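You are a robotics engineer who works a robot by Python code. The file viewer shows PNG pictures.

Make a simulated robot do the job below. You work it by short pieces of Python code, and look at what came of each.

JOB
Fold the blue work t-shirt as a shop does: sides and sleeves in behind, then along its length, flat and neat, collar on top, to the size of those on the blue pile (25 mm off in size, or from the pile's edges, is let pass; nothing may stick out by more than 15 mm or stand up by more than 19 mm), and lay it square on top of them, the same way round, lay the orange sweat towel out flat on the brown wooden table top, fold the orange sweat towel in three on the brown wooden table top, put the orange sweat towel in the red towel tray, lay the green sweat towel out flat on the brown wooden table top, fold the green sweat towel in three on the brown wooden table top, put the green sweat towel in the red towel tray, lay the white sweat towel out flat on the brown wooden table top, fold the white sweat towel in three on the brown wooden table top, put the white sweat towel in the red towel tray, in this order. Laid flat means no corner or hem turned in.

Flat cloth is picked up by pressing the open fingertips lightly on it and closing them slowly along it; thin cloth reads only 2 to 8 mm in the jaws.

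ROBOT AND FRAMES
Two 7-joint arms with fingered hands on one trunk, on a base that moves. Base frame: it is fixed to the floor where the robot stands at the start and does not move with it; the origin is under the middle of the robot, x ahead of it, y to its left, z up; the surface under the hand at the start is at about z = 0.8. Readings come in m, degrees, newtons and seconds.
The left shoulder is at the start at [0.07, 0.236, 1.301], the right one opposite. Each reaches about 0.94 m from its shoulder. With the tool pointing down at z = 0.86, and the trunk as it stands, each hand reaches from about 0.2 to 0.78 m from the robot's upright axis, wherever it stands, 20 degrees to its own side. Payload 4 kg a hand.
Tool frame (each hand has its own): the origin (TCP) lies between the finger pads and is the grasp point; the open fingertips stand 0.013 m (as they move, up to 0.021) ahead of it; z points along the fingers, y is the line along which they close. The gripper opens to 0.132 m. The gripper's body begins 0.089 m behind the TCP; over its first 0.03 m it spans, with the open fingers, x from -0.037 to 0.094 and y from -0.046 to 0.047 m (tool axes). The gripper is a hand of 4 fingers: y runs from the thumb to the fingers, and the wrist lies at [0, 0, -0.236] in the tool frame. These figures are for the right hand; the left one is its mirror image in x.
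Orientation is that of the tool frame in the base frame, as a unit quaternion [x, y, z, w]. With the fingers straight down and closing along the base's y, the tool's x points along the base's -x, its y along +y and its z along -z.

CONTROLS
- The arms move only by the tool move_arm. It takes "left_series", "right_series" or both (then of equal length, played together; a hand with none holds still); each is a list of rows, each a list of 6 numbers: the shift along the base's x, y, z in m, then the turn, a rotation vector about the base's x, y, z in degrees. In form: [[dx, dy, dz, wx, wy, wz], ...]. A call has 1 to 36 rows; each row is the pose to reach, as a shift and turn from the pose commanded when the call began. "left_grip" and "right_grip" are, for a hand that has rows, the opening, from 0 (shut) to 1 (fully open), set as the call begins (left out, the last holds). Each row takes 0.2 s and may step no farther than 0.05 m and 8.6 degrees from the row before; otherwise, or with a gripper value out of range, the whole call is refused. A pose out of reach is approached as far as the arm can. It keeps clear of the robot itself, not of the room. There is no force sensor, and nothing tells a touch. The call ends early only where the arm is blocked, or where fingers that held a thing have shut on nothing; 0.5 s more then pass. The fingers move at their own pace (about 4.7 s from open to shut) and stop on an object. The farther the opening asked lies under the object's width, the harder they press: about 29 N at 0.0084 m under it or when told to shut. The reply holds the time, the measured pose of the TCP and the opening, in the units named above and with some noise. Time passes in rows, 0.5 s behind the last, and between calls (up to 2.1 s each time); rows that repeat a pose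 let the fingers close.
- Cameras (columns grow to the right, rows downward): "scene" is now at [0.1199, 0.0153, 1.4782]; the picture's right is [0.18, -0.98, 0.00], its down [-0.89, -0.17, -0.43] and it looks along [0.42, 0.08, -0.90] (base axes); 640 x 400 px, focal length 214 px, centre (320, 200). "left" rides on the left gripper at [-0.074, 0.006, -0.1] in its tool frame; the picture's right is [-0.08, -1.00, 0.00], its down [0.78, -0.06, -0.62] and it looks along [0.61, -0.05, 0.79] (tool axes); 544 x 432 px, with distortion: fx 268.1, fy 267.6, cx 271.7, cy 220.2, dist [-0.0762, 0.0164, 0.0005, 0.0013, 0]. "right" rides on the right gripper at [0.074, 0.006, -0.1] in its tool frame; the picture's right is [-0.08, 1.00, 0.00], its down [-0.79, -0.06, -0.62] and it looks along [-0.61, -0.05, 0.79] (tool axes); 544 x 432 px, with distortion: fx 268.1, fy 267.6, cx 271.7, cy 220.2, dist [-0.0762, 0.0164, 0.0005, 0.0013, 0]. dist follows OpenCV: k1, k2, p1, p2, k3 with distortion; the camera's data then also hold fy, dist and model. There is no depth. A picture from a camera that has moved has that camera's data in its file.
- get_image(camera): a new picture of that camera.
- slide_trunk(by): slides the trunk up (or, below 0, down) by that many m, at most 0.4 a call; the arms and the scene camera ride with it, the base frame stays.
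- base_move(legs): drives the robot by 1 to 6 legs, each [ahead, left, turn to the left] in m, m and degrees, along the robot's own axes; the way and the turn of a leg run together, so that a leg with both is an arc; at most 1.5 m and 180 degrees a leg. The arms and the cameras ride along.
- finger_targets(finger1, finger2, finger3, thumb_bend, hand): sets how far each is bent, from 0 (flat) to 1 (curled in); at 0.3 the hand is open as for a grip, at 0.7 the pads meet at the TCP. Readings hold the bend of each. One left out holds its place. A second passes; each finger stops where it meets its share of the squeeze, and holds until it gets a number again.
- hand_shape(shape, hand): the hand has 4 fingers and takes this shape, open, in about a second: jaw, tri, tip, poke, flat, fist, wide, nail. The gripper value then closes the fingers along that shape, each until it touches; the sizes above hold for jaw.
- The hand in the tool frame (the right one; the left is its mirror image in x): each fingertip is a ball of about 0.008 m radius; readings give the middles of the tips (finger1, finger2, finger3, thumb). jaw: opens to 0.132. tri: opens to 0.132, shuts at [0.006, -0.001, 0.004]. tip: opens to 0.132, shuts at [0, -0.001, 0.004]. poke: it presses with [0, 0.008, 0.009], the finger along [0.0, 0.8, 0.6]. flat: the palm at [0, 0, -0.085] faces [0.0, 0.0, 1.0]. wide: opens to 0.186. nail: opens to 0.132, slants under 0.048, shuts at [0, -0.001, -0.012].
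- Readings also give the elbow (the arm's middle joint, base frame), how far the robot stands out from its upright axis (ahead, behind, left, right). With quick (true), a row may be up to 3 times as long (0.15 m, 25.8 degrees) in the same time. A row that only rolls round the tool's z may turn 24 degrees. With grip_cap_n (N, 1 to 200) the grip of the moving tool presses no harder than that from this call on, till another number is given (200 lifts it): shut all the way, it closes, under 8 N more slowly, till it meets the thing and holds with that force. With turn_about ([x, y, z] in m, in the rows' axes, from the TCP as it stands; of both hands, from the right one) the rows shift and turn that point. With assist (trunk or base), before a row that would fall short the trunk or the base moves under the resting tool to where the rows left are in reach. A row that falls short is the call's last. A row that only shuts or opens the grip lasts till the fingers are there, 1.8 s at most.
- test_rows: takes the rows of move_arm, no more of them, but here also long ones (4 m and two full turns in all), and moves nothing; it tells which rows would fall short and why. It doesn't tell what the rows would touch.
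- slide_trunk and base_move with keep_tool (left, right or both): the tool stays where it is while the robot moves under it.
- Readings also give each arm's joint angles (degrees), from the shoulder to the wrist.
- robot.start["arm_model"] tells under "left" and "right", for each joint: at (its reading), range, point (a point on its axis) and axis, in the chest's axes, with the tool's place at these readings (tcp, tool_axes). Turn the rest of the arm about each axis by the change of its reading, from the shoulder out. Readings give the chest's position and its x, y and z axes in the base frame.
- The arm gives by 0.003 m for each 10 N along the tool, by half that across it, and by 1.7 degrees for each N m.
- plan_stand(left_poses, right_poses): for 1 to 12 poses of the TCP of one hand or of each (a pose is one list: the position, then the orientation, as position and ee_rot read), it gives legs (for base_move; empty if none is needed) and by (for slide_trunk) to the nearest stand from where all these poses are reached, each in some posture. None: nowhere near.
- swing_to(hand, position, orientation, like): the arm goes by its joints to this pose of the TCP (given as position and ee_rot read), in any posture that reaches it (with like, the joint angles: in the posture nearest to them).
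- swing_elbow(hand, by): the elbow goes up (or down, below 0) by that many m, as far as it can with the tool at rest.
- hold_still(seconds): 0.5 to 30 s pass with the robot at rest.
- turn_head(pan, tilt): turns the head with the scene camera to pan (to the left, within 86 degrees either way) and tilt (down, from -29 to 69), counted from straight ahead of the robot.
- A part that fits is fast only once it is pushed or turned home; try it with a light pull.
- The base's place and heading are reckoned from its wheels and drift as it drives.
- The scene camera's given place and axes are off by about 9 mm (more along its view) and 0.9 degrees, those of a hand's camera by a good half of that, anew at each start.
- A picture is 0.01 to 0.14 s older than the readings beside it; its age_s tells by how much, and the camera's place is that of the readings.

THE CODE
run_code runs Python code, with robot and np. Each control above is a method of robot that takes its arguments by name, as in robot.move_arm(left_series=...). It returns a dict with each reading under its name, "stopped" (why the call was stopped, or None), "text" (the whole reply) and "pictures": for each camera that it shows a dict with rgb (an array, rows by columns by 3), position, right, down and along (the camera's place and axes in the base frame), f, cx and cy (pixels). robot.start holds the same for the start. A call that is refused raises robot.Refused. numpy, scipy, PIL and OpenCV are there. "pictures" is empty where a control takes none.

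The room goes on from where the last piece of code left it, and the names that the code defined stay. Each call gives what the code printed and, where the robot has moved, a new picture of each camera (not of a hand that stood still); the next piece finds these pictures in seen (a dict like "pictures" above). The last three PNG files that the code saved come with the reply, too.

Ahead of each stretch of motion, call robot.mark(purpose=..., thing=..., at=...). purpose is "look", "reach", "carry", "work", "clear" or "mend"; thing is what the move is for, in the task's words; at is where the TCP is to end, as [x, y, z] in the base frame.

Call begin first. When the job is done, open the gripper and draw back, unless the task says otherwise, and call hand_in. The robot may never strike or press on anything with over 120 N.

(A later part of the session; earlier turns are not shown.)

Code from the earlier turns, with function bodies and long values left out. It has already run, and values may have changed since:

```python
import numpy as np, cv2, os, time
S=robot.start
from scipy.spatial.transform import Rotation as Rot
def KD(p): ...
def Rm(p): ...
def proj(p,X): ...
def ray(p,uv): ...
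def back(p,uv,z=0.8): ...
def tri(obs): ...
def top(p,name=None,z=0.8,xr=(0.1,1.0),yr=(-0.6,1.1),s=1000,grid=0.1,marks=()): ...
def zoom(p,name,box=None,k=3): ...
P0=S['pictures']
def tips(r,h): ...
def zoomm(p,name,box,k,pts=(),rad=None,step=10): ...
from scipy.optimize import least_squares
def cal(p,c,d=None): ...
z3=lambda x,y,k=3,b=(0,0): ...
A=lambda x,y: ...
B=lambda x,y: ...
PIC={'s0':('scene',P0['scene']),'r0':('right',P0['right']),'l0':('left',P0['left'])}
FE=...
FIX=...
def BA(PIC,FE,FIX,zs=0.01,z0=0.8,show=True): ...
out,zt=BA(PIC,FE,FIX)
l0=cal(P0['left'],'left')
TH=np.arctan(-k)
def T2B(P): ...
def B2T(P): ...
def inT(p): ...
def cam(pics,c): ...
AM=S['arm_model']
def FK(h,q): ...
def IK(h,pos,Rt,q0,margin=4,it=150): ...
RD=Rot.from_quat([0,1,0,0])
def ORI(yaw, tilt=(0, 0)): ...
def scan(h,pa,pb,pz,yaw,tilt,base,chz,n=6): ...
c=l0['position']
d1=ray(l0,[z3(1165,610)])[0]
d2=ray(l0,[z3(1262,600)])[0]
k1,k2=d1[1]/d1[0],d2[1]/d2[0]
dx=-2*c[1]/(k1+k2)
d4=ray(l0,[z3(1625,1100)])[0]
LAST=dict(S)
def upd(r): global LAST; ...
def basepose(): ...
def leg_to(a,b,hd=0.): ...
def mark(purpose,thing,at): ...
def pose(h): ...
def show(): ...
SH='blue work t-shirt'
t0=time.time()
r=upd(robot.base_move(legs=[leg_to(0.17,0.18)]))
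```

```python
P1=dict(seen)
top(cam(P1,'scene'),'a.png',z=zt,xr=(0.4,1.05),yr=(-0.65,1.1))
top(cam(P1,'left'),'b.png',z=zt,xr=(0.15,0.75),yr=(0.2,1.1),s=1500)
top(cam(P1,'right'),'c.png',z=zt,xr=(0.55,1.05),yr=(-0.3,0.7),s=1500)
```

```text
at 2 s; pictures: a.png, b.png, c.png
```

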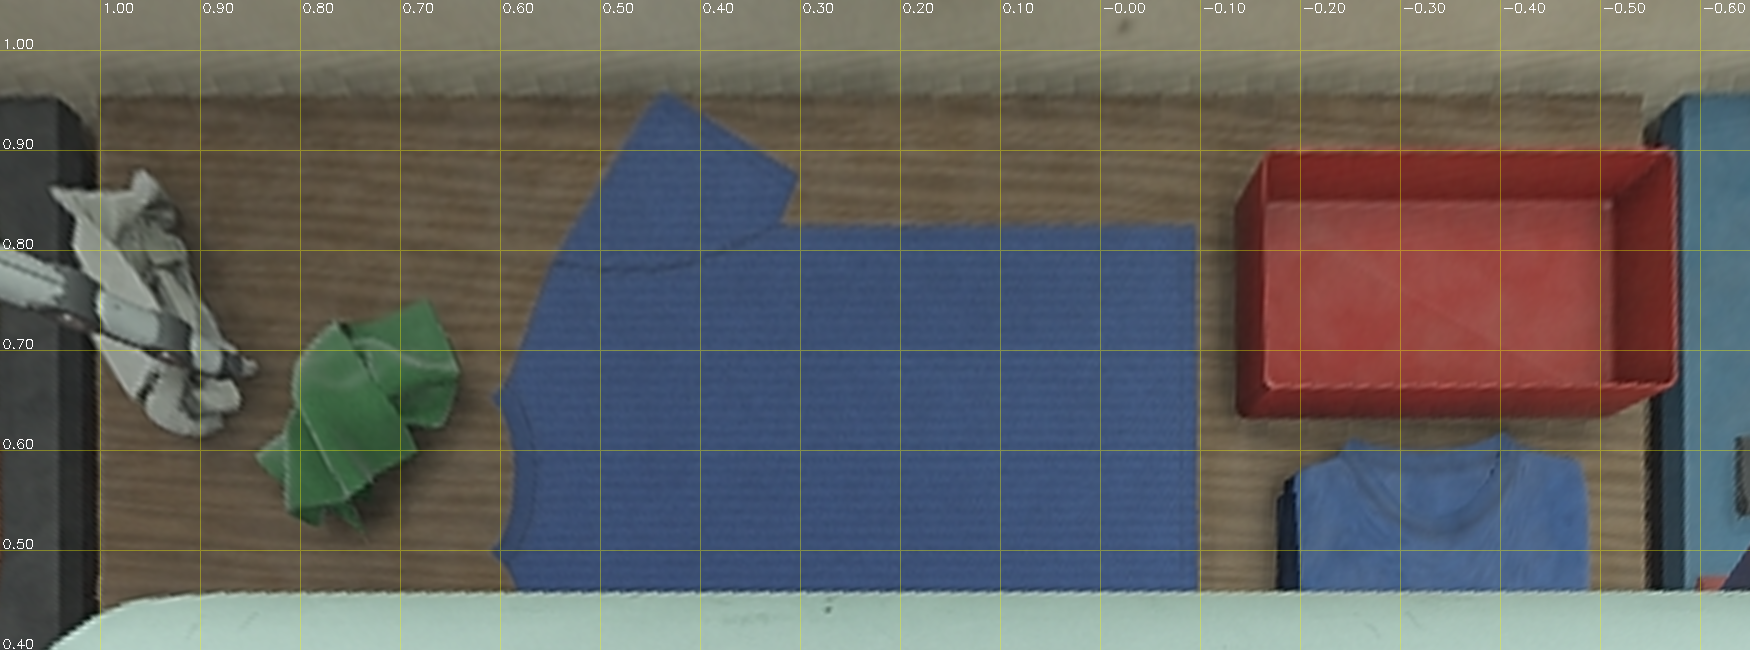

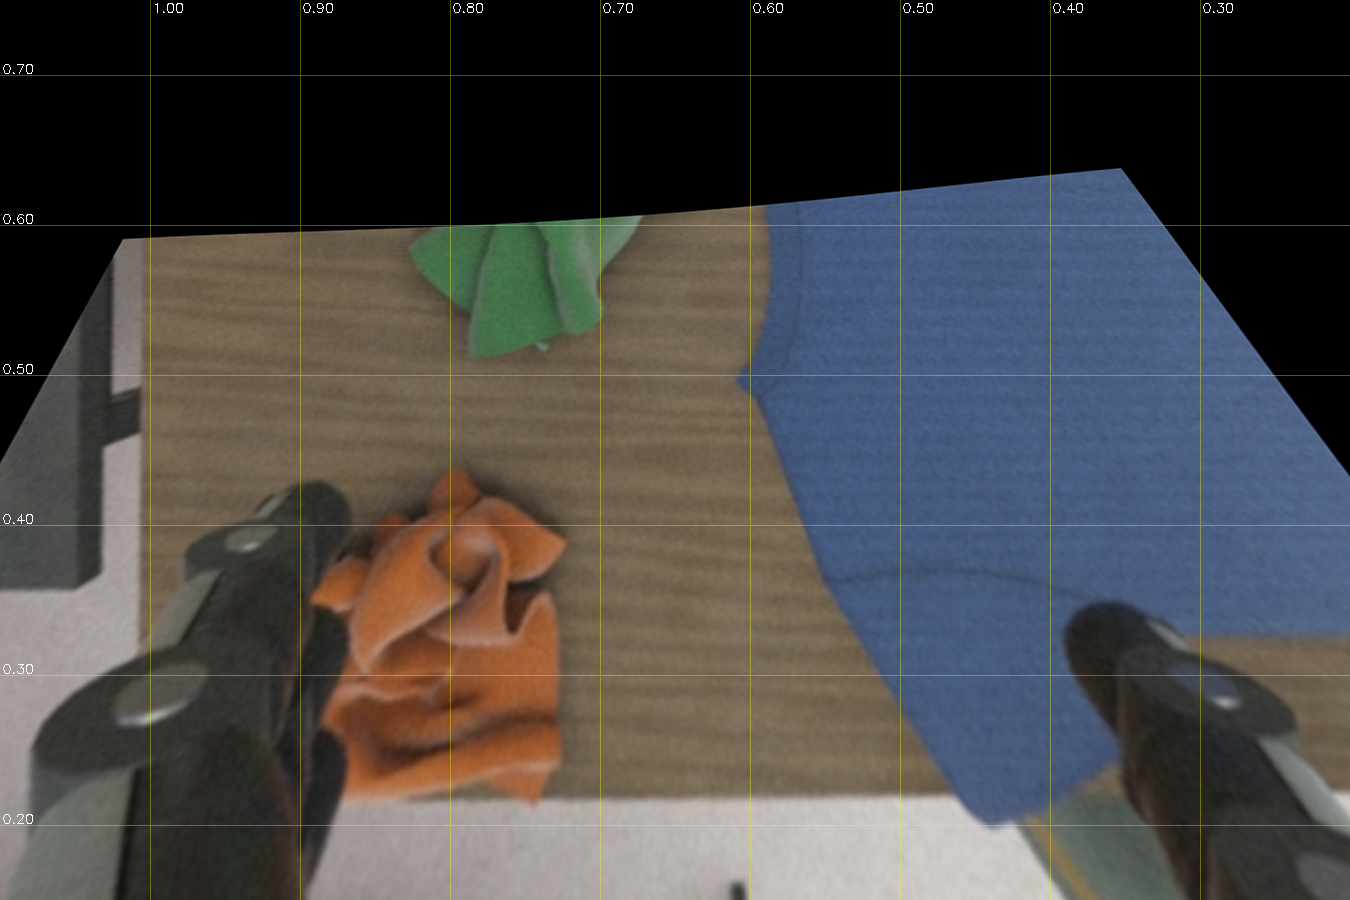

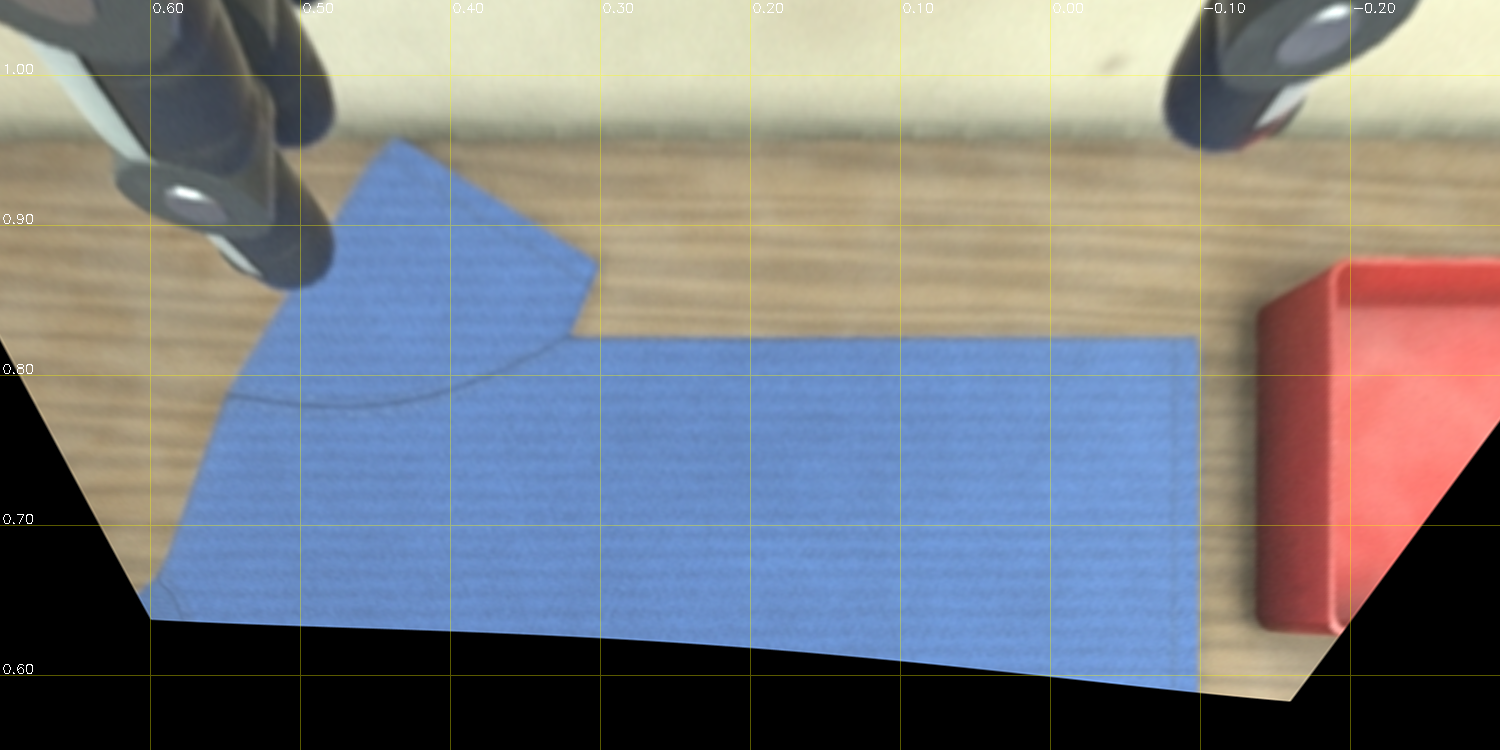

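```python
from scipy.interpolate import PchipInterpolator, CubicSpline
RT=Rot.from_euler('z',TH)
def par2R(w): return ORI(w[3],(w[4],w[5]))
def R2par(R,yaw_near=0):
    z=R.apply([0,0,1]); ang=np.arccos(np.clip(-z[2],-1,1)); n=np.hypot(z[0],z[1])
    t=np.degrees(ang)*z[:2]/n if n>1e-9 else np.zeros(2)
    Y=Rot.from_rotvec(np.radians([t[1],-t[0],0])).inv()*R*RD.inv()
    yaw=np.degrees(Y.as_rotvec()[2]); yaw+=360*np.round((yaw_near-yaw)/360)
    return [yaw,t[0],t[1]]
CMD={}
def sync(h=None):
    for hh in([h] if h else ['left','right']):
        p,R=pose(hh); CMD[hh]=np.r_[p,R2par(R,CMD[hh][3] if hh in CMD else 0)]
sync()
def W(w): 
    w=list(w); return np.array(w+[0]*(6-len(w)),float)
def path(h,wps,n,ts=None,ease=True,start=None):
    Wp=np.array([CMD[h] if start is None else start]+[W(w) for w in wps])
    if ts is None:
        d=np.maximum(np.linalg.norm(np.diff(Wp[:,:3],axis=0),axis=1)/0.05,np.linalg.norm(np.diff(Wp[:,3:],axis=0),axis=1)/8.6)+1e-6
        ts=np.cumsum(d)/d.sum()
    ts=np.r_[0,ts]; u=np.arange(1,n+1)/n
    if ease: u=0.55*u+0.45*(u*u*(3-2*u))
    return PchipInterpolator(ts/ts[-1],Wp,axis=0)(u)
def rows(h,Pth):
    c=CMD[h]; R0=par2R(c); out=[]; prev=np.zeros(3)
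    for w in Pth:
        rv=(RT*par2R(w)*R0.inv()*RT.inv()).as_rotvec()
        out.append([float(v) for v in np.r_[T2B(np.array(w[:3])-c[:3]),np.degrees(rv)]])
    return out
def steps(h,Pth):
    Q=np.r_[[CMD[h]],Pth]
    return np.linalg.norm(np.diff(Q[:,:3],axis=0),axis=1).max(), max(np.degrees((par2R(Q[i+1])*par2R(Q[i]).inv()).magnitude()) for i in range(len(Q)-1))
def auto(h,wps,v=0.045,wv=8.2,nmin=2,**kw):
    for n in range(nmin,140):
        Pth=path(h,wps,n,**kw); a,b=steps(h,Pth)
        if a<=v and b<=wv: return n
    raise ValueError
def plan(L=None,R=None,v=0.045,wv=8.2,nmin=2,**kw):
    n=max([auto(h,w,v,wv,nmin,**kw) for h,w in(('left',L),('right',R)) if w is not None])
    return [None if w is None else path(h,w,n,**kw) for h,w in(('left',L),('right',R))]
def test(PL=None,PR=None):
    kw={}; n=len(PL if PL is not None else PR); idx=np.unique(np.round(np.linspace(0,n-1,min(n,36))).astype(int))
    if PL is not None: kw['left_series']=rows('left',np.array(PL)[idx])
    if PR is not None: kw['right_series']=rows('right',np.array(PR)[idx])
    r=robot.test_rows(**kw); print(n,'rows:',r['text']); return r
def run(PL=None,PR=None,gl=None,gr=None,**extra):
    n=len(PL if PL is not None else PR); k=int(np.ceil(n/36)); edges=np.round(np.linspace(0,n,k+1)).astype(int)
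    for i0,i1 in zip(edges[:-1],edges[1:]):
        kw=dict(extra)
        if PL is not None:
            kw['left_series']=rows('left',PL[i0:i1])
            if gl is not None: kw['left_grip']=float(np.clip(gl/0.132,0,1))
        if PR is not None:
            kw['right_series']=rows('right',PR[i0:i1])
            if gr is not None: kw['right_grip']=float(np.clip(gr/0.132,0,1))
        r=upd(robot.move_arm(**kw))
        if PL is not None: CMD['left']=np.array(PL[i1-1],float)
        if PR is not None: CMD['right']=np.array(PR[i1-1],float)
        if r.get('stopped'):
            print(r['text']); sync(); return r
    return r
def go(L=None,R=None,gl=None,gr=None,v=0.045,wv=8.2,nmin=2,ts=None,**extra):
    PL,PR=plan(L,R,v,wv,nmin,ts=ts); return run(PL,PR,gl,gr,**extra)
def err():
    for h in('left','right'):
        p,R=pose(h); print(h,'meas-cmd mm',np.round((p-CMD[h][:3])*1000,1),'deg',np.round(np.degrees((R*par2R(CMD[h]).inv()).as_rotvec()),1),'w',LAST[h+'_gripper_width'],'bend',LAST[h+'_bend'])
def tipsT(h): return B2T(tips(LAST,h))
print(CMD)
Lw=[[0.74,0.50,0.98,100,10,0],[0.915,0.42,0.85,180,23,0]]
Rw=[[0.79,0.0,0.96,0,8,0],[0.812,-0.058,0.85,0,12,0]]
PL,PR=plan(Lw,Rw); test(PL,PR)
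PL2,PR2=plan(Lw+[[0.92,0.42,0.81,180,23,0]],Rw+[[0.812,-0.058,0.81,0,12,0]]); test(PL2,PR2);
```

```text
{'left': array([0.51128713, 0.66221873, 1.0982    , 0.12847138, 0.12652423,
       0.10115785]), 'right': array([ 0.72468811,  0.21756061,  1.1616    , -0.32698148,  0.03942409,
        0.34151994])}
28 rows: left hand would fall short: row 20, 21, 22, 23, 24, 25, 26, 27, 28 (row 20: joint 1, 2 at its end (1 is at the shoulder); short by 0.018 m and 6.0 degrees; another posture of the arm reaches the last pose; with assist the robot looks for a place from which the rows are in reach)
left fingertips at the last pose, as now bent (base frame): [[0.795, 0.534, 0.838], [0.816, 0.539, 0.847], [0.837, 0.544, 0.856], [0.782, 0.685, 0.848]]
right fingertips at the last pose, as now bent (base frame): [[0.766, 0.189, 0.841], [0.788, 0.194, 0.846], [0.81, 0.199, 0.851], [0.821, 0.049, 0.847]]
36 rows: left hand would fall short: row 24, 25, 26, 27, 28, 29, 30, 31, 32, 33, 34, 35, 36 (row 24: joint 1, 2 at its end (1 is at the shoulder); short by 0.004 m and 1.0 degrees; another posture of the arm reaches the last pose; with assist the robot looks for a place from which the rows are in reach)
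left fingertips at the last pose, as now bent (base frame): [[0.8, 0.535, 0.798], [0.821, 0.54, 0.807], [0.841, 0.545, 0.816], [0.787, 0.686, 0.808]]
right fingertips at the last pose, as now bent (base frame): [[0.766, 0.189, 0.801], [0.788, 0.194, 0.806], [0.81, 0.199, 0.811], [0.821, 0.049, 0.807]]
at 2 s; pictures: scene
```

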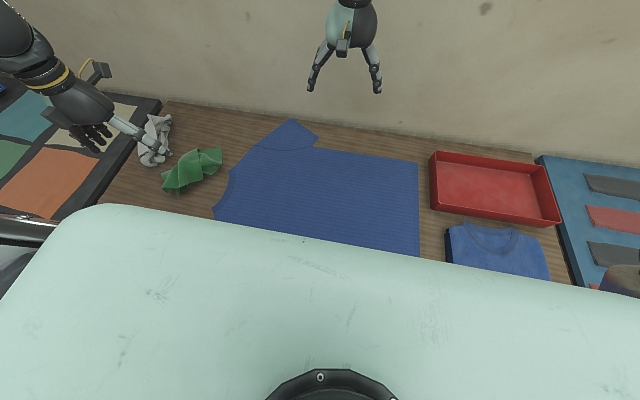

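```python
def chestT():
    return B2T(LAST['chest position']), (RT.inv().as_matrix()@np.array(LAST['chest axes']).T)
def IKT(h,w,q0):
    c,Rc=chestT(); w=W(w); return IK(h,Rc.T@(w[:3]-c),Rc.T@par2R(w).as_matrix(),np.array(q0,float))
def FKT(h,q):
    c,Rc=chestT(); p,R,pts,ax=FK(h,q); return c+Rc@p,Rc@R,c+pts@Rc.T
tgt=[0.78,0.43,0.97,180,15,0]
for q0 in([85,35,-100,85,-70,0,30],[110,25,-130,85,-55,25,60]):
    q,e,er=IKT('left',tgt,q0); print(np.round(q),e,er)
    qa=np.array(LAST['left_joint angles'])
    for u in np.linspace(0,1,7):
        p,R,pts=FKT('left',qa+(q-qa)*u); print('  ',np.round(p,2),np.round(R[:,2],2),'elbow',np.round(pts[3],2))
```

```text
[ 92.  45. -97.  95. -74. -11.  49.] 2.9181425007909607e-05 1.8022436070897526e-05
   [0.51 0.66 1.1 ] [ 0.  0. -1.] elbow [0.23 0.71 1.49]
   [0.53 0.66 1.05] [ 0.1  -0.13 -0.99] elbow [0.22 0.74 1.41]
   [0.57 0.64 1.  ] [ 0.15 -0.24 -0.96] elbow [0.24 0.76 1.33]
   [0.62 0.58 0.96] [ 0.16 -0.3  -0.94] elbow [0.3  0.76 1.28]
   [0.67 0.52 0.94] [ 0.15 -0.29 -0.95] elbow [0.37 0.73 1.25]
   [0.72 0.46 0.94] [ 0.16 -0.19 -0.97] elbow [0.45 0.69 1.26]
   [0.78 0.43 0.97] [ 0.26 -0.   -0.97] elbow [0.51 0.63 1.3 ]
[ 115.   36. -135.   99.  -51.    3.   61.] 2.8463194936584698e-05 2.361029877046648e-05
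   [0.51 0.66 1.1 ] [ 0.  0. -1.] elbow [0.23 0.71 1.49]
   [0.53 0.64 1.04] [ 0.11 -0.23 -0.97] elbow [0.21 0.75 1.4 ]
   [0.57 0.57 0.98] [ 0.15 -0.41 -0.9 ] elbow [0.25 0.76 1.31]
   [0.62 0.49 0.94] [ 0.12 -0.5  -0.86] elbow [0.32 0.75 1.27]
   [0.66 0.41 0.93] [ 0.07 -0.47 -0.88] elbow [0.41 0.71 1.27]
   [0.71 0.39 0.93] [ 0.1  -0.29 -0.95] elbow [0.48 0.66 1.32]
   [0.78 0.43 0.97] [ 0.26 -0.   -0.97] elbow [0.51 0.6  1.41]
at 2 s; pictures: none, as the robot has not moved
```

```python
def swing(h,w,like):
    w=W(w); q,e,er=IKT(h,w,like)
    r=upd(robot.swing_to(hand=h,position=[float(v) for v in T2B(w[:3])],orientation=[float(v) for v in (RT*par2R(w)).as_quat()],like=[float(v) for v in q]))
    CMD[h]=w.copy(); return r
mark('reach',SH,[0.92,0.42,0.815])
swing('left',[0.78,0.47,0.97,180,15,0],[92,45,-97,95,-74,-11,49])
upd(robot.hand_shape(shape='tip',hand='left')); upd(robot.hand_shape(shape='tip',hand='right'))
show(); err(); print(LAST['left_fingertips'],LAST['right_fingertips'])
Lw=[[0.912,0.42,0.85,180,23,0]]
Rw=[[0.79,0.0,0.96,0,8,0],[0.812,-0.058,0.85,0,12,0]]
PL2,PR2=plan(Lw+[[0.92,0.42,0.81,180,23,0]],Rw+[[0.812,-0.058,0.81,0,12,0]]); test(PL2,PR2);
```

```text
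left [0.7796 0.47   0.9702] y [-0. -1. -0.] z [ 0.26  0.   -0.97] w 0.1319 tip [90.3, 49.6, -94.6, 94.7, -75.1, -10.8, 44.2] elb [0.49 0.66 1.3 ]
right [0.7244 0.2164 1.1617] y [0.01 1.   0.01] z [ 0.    0.01 -1.  ] w 0.1319 tip [128.5, -4.0, -119.9, 74.8, -68.5, 45.2, 77.5] elb [ 0.51 -0.01  1.5 ]
base [ 0.1635  0.1769 -0.5428] chest 1.3007 t 9.1
left meas-cmd mm [-0.4 -0.   0.2] deg [ 0.1  0.2 -0.1] w 0.1319 bend [0.01, 0.3, 0.02, 0.3]
right meas-cmd mm [-0.3 -1.2  0.1] deg [ 0. -0. -0.] w 0.1319 bend [0.03, 0.3, 0.03, 0.26]
[[-0.0227, 0.1028, -0.0124], [0.0009, 0.0745, 0.0048], [0.0223, 0.0997, -0.01], [0.0004, -0.0765, 0.0035]] [[0.0227, 0.1016, -0.0104], [0.0004, 0.0745, 0.0048], [-0.0223, 0.1006, -0.0111], [0.0, -0.0764, 0.0041]]
13 rows: every row is in reach
left fingertips at the last pose, as now bent (base frame): [[0.801, 0.508, 0.812], [0.822, 0.542, 0.805], [0.843, 0.52, 0.828], [0.788, 0.688, 0.806]]
right fingertips at the last pose, as now bent (base frame): [[0.757, 0.214, 0.817], [0.788, 0.194, 0.806], [0.801, 0.224, 0.826], [0.821, 0.048, 0.807]]
at 9 s; pictures: scene, left
```

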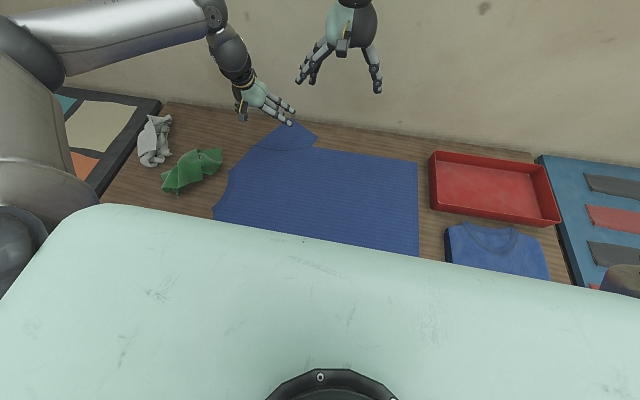

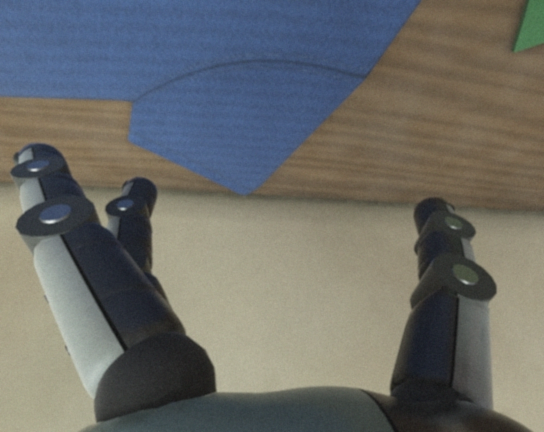

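```python
sync('right')
go([[0.912,0.42,0.845,180,23,0]],[[0.79,0.0,0.96,0,8,0],[0.810,-0.058,0.845,0,12,0]],gl=0.045,gr=0.045,nmin=14)
show(); err(); print(LAST['left_fingertips'],LAST['right_fingertips']); print(tipsT('left'),tipsT('right'))
```

```text
left [0.9121 0.4187 0.845 ] y [ 0. -1. -0.] z [ 0.39  0.   -0.92] w 0.0451 tip [78.1, 27.9, -99.1, 58.2, -52.0, -13.1, 28.6] elb [0.55 0.55 1.23]
right [ 0.8092 -0.0592  0.8456] y [0. 1. 0.] z [ 0.2   0.   -0.98] w 0.0448 tip [93.6, 29.5, -125.2, 79.1, -50.0, -0.1, 51.7] elb [ 0.55 -0.21  1.3 ]
base [ 0.1635  0.1769 -0.5428] chest 1.298 t 13.0
left meas-cmd mm [ 0.1 -1.3  0. ] deg [0.2 0.2 0.1] w 0.0451 bend [0.01, 0.56, 0.01, 0.56]
right meas-cmd mm [-0.8 -1.2  0.6] deg [ 0.2  0.3 -0.2] w 0.0448 bend [0.01, 0.57, 0.01, 0.56]
[[-0.0227, 0.1028, -0.0124], [-0.0004, 0.0305, 0.0054], [0.0229, 0.1019, -0.0117], [0.0007, -0.0322, 0.004]] [[0.0232, 0.1036, -0.0126], [-0.0005, 0.0303, 0.0054], [-0.0233, 0.1031, -0.0111], [0.0004, -0.0316, 0.004]]
[[0.88651733 0.31588989 0.84727038]
 [0.9138612  0.38825881 0.83975554]
 [0.92883043 0.31679163 0.86428356]
 [0.91423922 0.4509528  0.84170001]] [[ 0.78434182  0.04443364  0.85362269]
 [ 0.81088597 -0.0289315   0.84052517]
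 [ 0.83017923  0.04371022  0.86156989]
 [ 0.80945902 -0.09082998  0.84148516]]
at 13 s; pictures: scene, right, left
```

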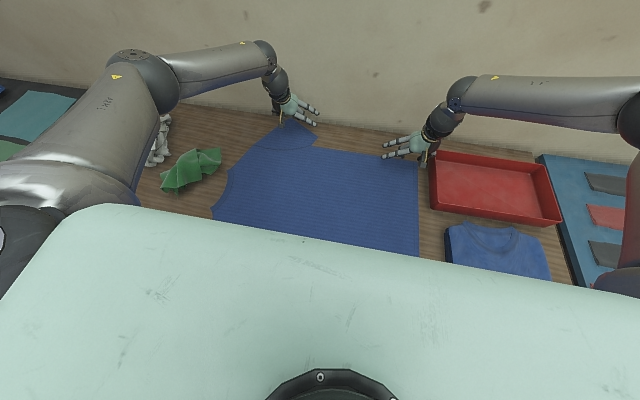

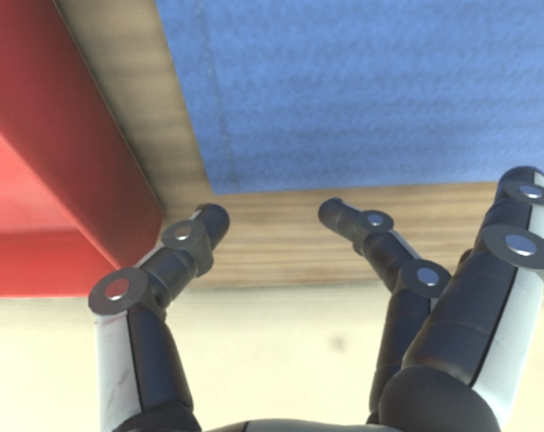

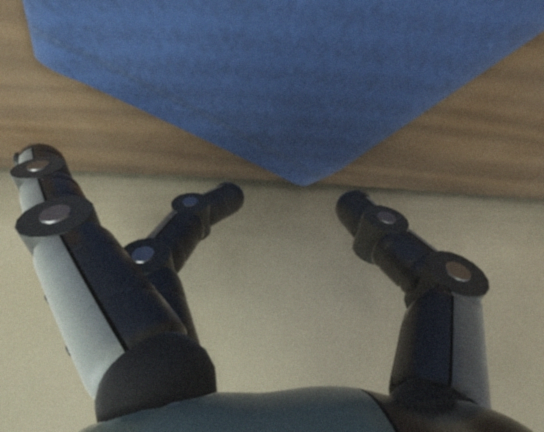

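```python
P2=dict(seen); L2=dict(LAST)
zoomm(cal(P2['right'],'right'),'a.png',(140,120,420,280),5,tips(LAST,'right'),0.008,step=20)
zoomm(cal(P2['left'],'left'),'b.png',(0,20,420,260),4,tips(LAST,'left'),0.008,step=20)
zoomm(cal(P1['right'],'right'),'c.png',(60,80,480,230),4,[],step=20)
```

```text
at 13 s; pictures: a.png, b.png, c.png
```

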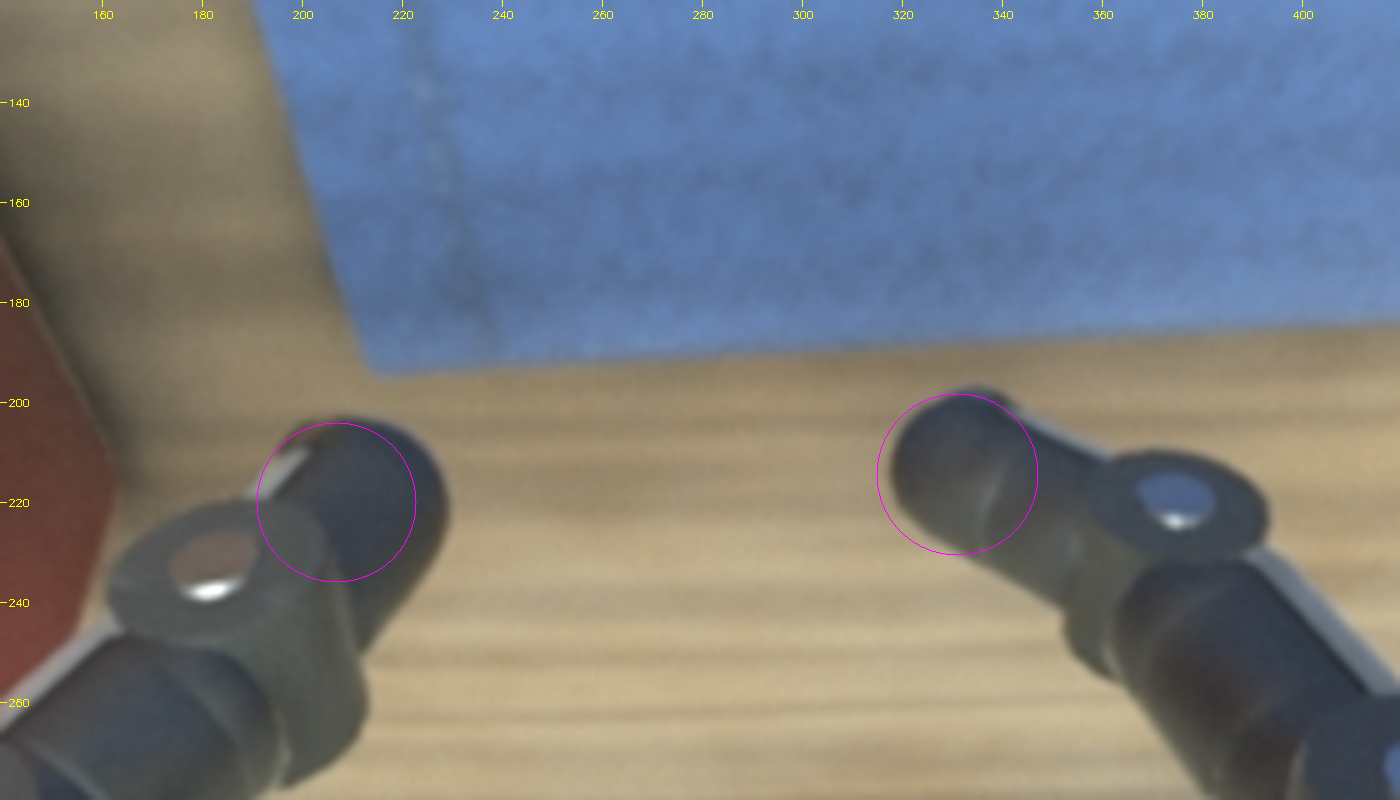

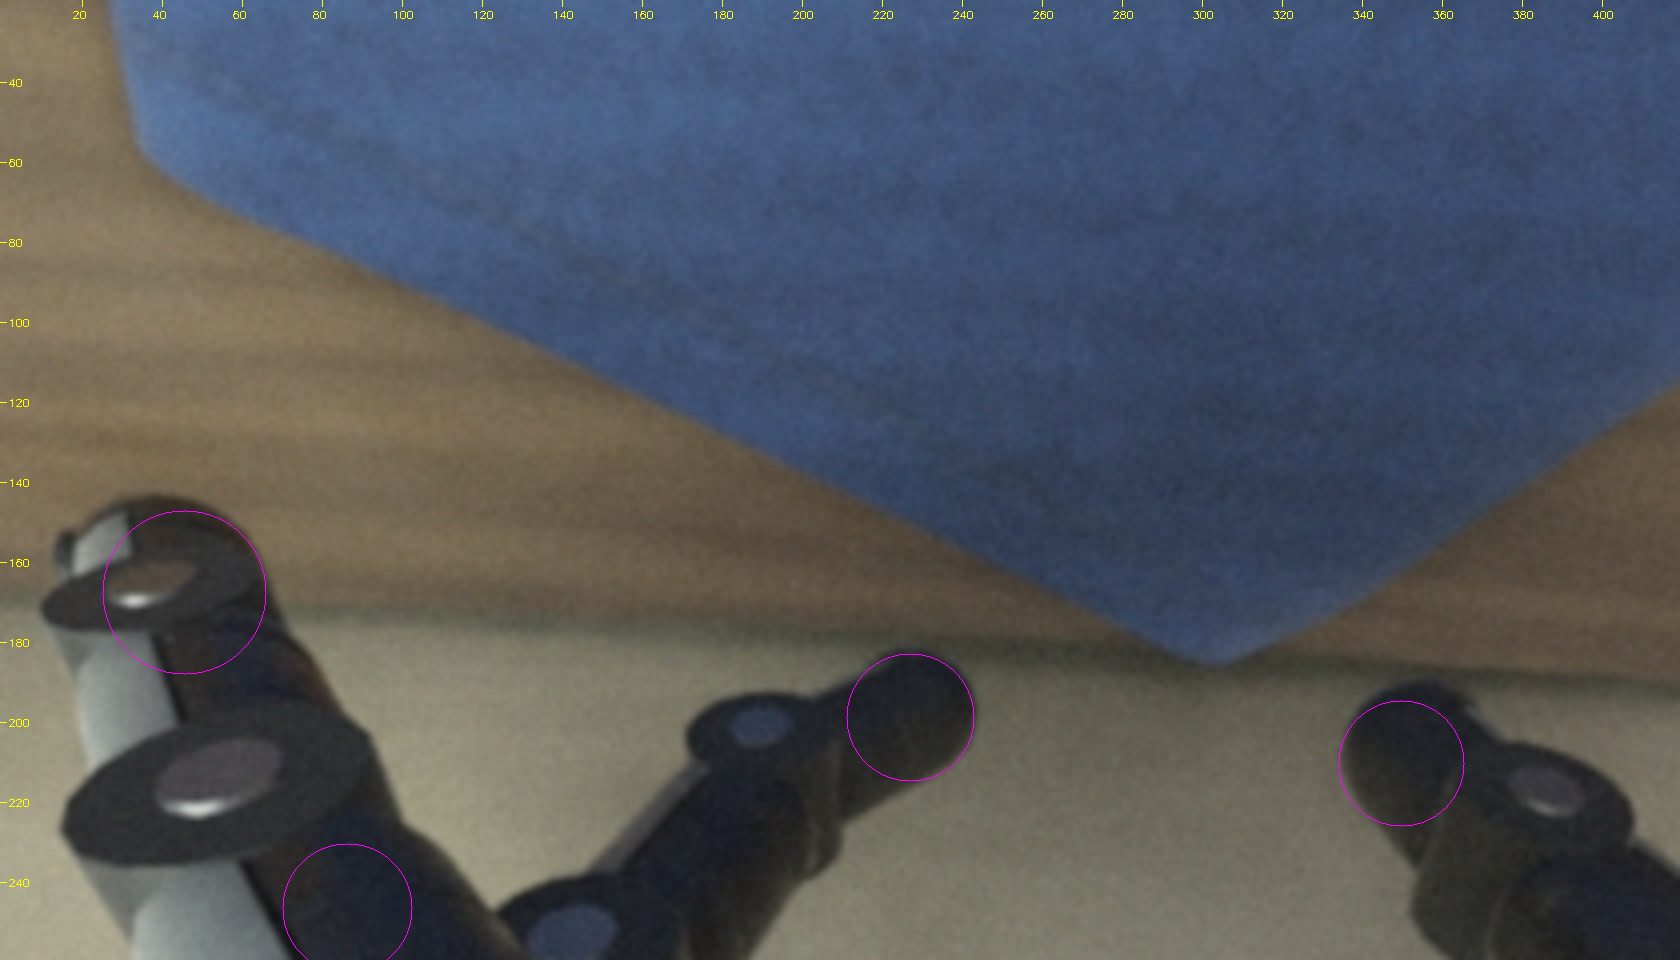

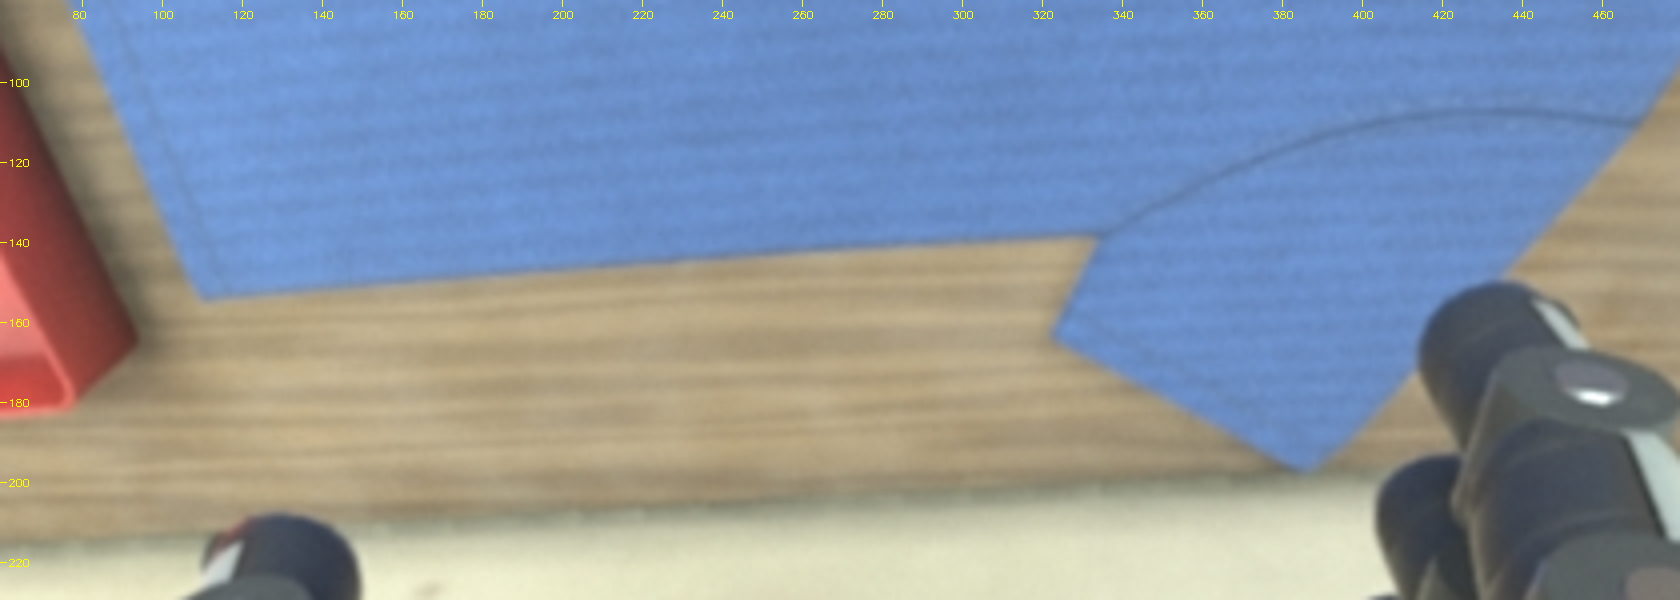

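```python
PIC.update({'r1':('right',P1['right']),'r2':('right',P2['right']),'l2':('left',P2['left']),'s1':('scene',P1['scene'])})
C=lambda x,y:z3(x,y,4,(60,80))
FE['hemF'][1].extend([('r1',C(202,301)),('r2',z3(372,377,5,(140,120)))])
FE['slvFl'][1].extend([('r1',C(1051,337)),('l2',z3(139,156,4,(0,20)))])
FE['pitF'][1].extend([('r1',C(1098,236))])
FE['slvFt']=(1,[('r1',C(1307,475)),('l2',z3(1217,668,4,(0,20))),('s0',B(1040,112))])
tr2,tl2=tips(L2,'right'),tips(L2,'left')
FIX+= [('r2',tr2[1],(333.5,213),3),('r2',tr2[3],(211,220.5),3),('l2',tl2[1],(227,198.5),3),('l2',tl2[3],(351.5,207.5),3)]
FE.pop('otip')
out,zt=BA(PIC,FE,FIX)
print(tri([(cal(P1['right'],'right'),C(202,301)),(cal(P2['right'],'right'),z3(372,377,5,(140,120)))]))
for n in('hemF','slvFl','slvFt'): print(n,B2T(out[n]))
```

```text
scene [-1.4  3.3 -9.7] [ 0.19 -0.39  0.38]
left [-8.4  3.9 -5.9] [0.07 0.09 0.07]
right [ 0.2 -4.4 -5.4] [-0.19  0.02  1.25]
zt 0.8035641101695563 cost 18.61336467079198
hemF [0.8265 0.0894 0.804 ] [[0.5, -0.8], [-1.0, 1.3], [0.4, 0.5], [0.4, -1.4]]
slvFl [0.7811 0.4879 0.8034] [[0.1, 0.2], [-0.2, -0.2], [1.2, -0.6], [-0.1, 0.3]]
pitF [0.731  0.4937 0.8035] [[0.0, -0.2], [-0.2, 0.0], [0.3, -0.3]]
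colN [0.3491 0.7038 0.8035] [[-0.0, -0.0], [0.0, 0.0]]
colN2 [0.3374 0.6835 0.8037] [[0.1, 0.1], [-0.2, -0.0]]
gtip [0.3403 0.8342 0.8019] [[-0.0, 0.0], [0.1, -0.1]]
pcR [ 0.678  -0.2406  0.8235] [[-0.1, 0.1], [-0.2, 0.2]]
pcL [ 0.6384 -0.0962  0.8216] [[0.4, -0.1], [0.6, -0.4]]
psR [ 0.6624 -0.3123  0.8296] [[-0.1, 0.1], [-0.2, 0.2]]
trFL [0.8595 0.0563 0.8551] [[0.2, -0.0], [0.3, -0.1]]
trNR [ 0.7286 -0.3537  0.8611] [[-0.1, 0.1], [-0.1, 0.2]]
trNL [0.6504 0.0098 0.8519] [[-0.0, 0.0], [-0.1, 0.0]]
trNLb [0.6464 0.0093 0.8036] [[-0.1, 0.1], [-0.1, 0.2]]
slvFt [0.8315 0.6345 0.8032] [[-0.4, -1.7], [-0.1, 0.6], [-0.3, 0.2]]
(array([0.82459701, 0.08986104, 0.80656478]), [array([-0.2,  0.2]), array([ 0.6, -0.7])])
hemF [ 0.82569653 -0.09655951  0.80402192]
slvFl [0.86998105 0.30203305 0.80338736]
slvFt [0.95171141 0.43385733 0.80324477]
at 13 s; pictures: none, as the robot has not moved
```

```python
go([[0.912,0.418,0.8135,180,23,0]],[[0.811,-0.054,0.8135,0,12,0]],nmin=4)
err(); print(LAST['left_fingertips'],LAST['right_fingertips']); print(tipsT('left'),tipsT('right'))
```

```text
left meas-cmd mm [-0.   0.2  0.8] deg [0.3 0.1 0.2] w 0.0451 bend [0.01, 0.56, 0.01, 0.56]
right meas-cmd mm [-0.8 -0.6  4.3] deg [ 0. -0. -0.] w 0.0451 bend [0.01, 0.57, 0.01, 0.56]
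[[-0.0227, 0.1028, -0.0124], [-0.0004, 0.0305, 0.0054], [0.0229, 0.1019, -0.0117], [0.0007, -0.0322, 0.004]] [[0.0232, 0.1036, -0.0126], [-0.0003, 0.0288, 0.0052], [-0.0233, 0.1031, -0.0111], [0.0006, -0.0315, 0.0034]]
[[0.88663734 0.31534115 0.81637873]
 [0.91383109 0.3877825  0.80901865]
 [0.92891202 0.31631701 0.83348309]
 [0.9140612  0.45047453 0.81104757]] [[ 0.78495942  0.04903999  0.82535606]
 [ 0.81162713 -0.02576088  0.81279452]
 [ 0.83075183  0.04851993  0.83357402]
 [ 0.81035229 -0.08606144  0.81432993]]
at 15 s; pictures: scene, right, left
```

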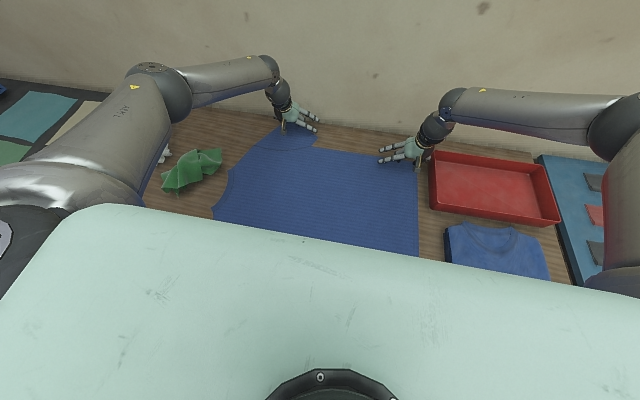

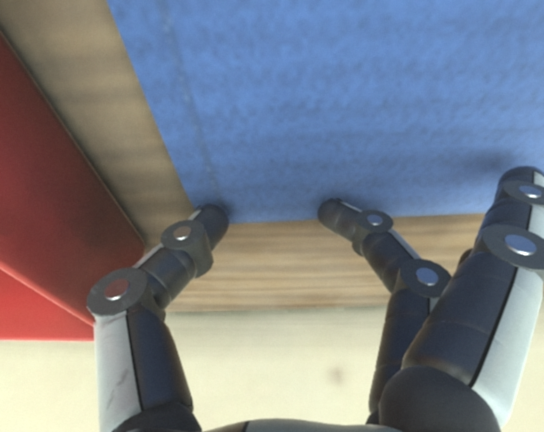

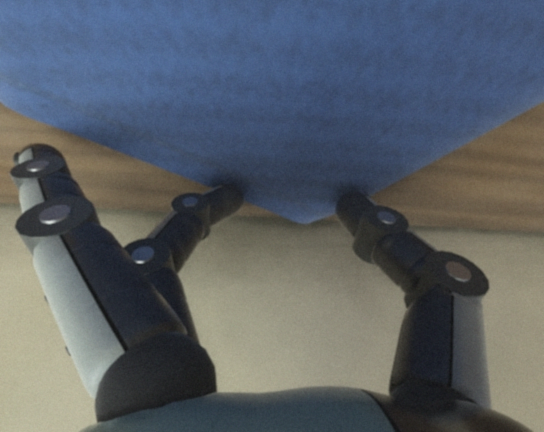

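```python
mark('work',SH,[0.51,0.42,0.83])
wl=CMD['left'].copy(); wr=CMD['right'].copy(); wl[2]=0.8112; wr[2]=0.8145
run(np.array([wl]*10),np.array([wr]*10),gl=0,gr=0)
err(); print(LAST['left_fingertips'],LAST['right_fingertips']); print(tipsT('left'),tipsT('right'))
```

```text
left meas-cmd mm [0.1 0.  1.8] deg [0.2 0.1 0.1] w 0.0 bend [0.01, 0.69, 0.02, 0.7]
right meas-cmd mm [-0.5  0.2  4.1] deg [ 0.3 -0.   0. ] w 0.0003 bend [0.08, 0.69, 0.08, 0.7]
[[-0.0227, 0.1028, -0.0124], [-0.0001, 0.0077, 0.0074], [0.0229, 0.1019, -0.0117], [0.0005, -0.0086, 0.0052]] [[0.0234, 0.0972, -0.0071], [0.0002, 0.0102, 0.0048], [-0.0231, 0.0966, -0.0075], [0.0004, -0.0078, 0.0027]]
[[0.8865474  0.31516467 0.81524302]
 [0.91493037 0.41033791 0.80611764]
 [0.92882732 0.3160681  0.8323384 ]
 [0.91460358 0.42662964 0.80843336]] [[ 0.78614113  0.04338153  0.82110449]
 [ 0.81132189 -0.04358415  0.81391073]
 [ 0.83153353  0.04273945  0.83119847]
 [ 0.81068962 -0.06159323  0.8158403 ]]
at 19 s; pictures: scene, right, left
```

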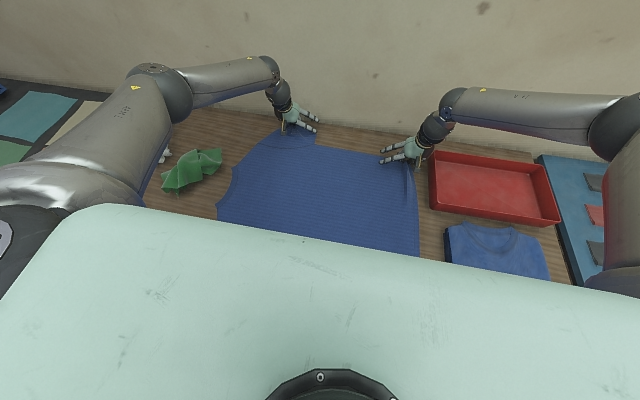

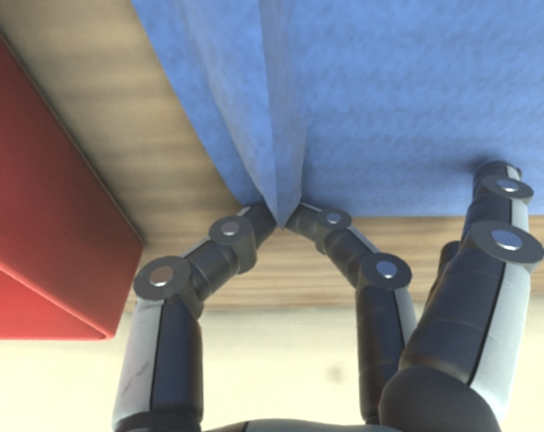

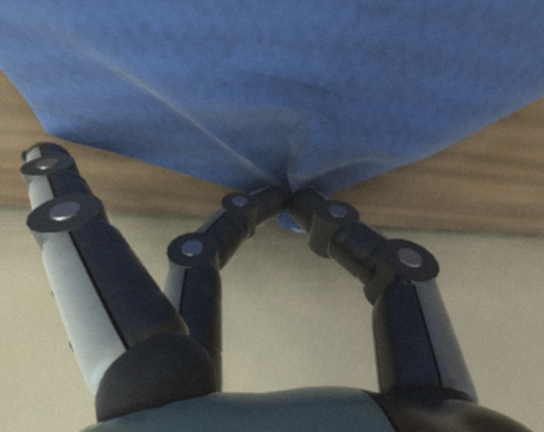

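```python
P3=dict(seen)
top(cam(P3,'scene'),'a.png',z=0.803,xr=(0.4,1.0),yr=(-0.2,0.7),s=1800,grid=0.05)
zoom(P3['left'],'b.png',(100,60,460,320),4); zoom(P3['right'],'c.png',(100,0,460,320),3)
```

```text
at 19 s; pictures: a.png, b.png, c.png
```

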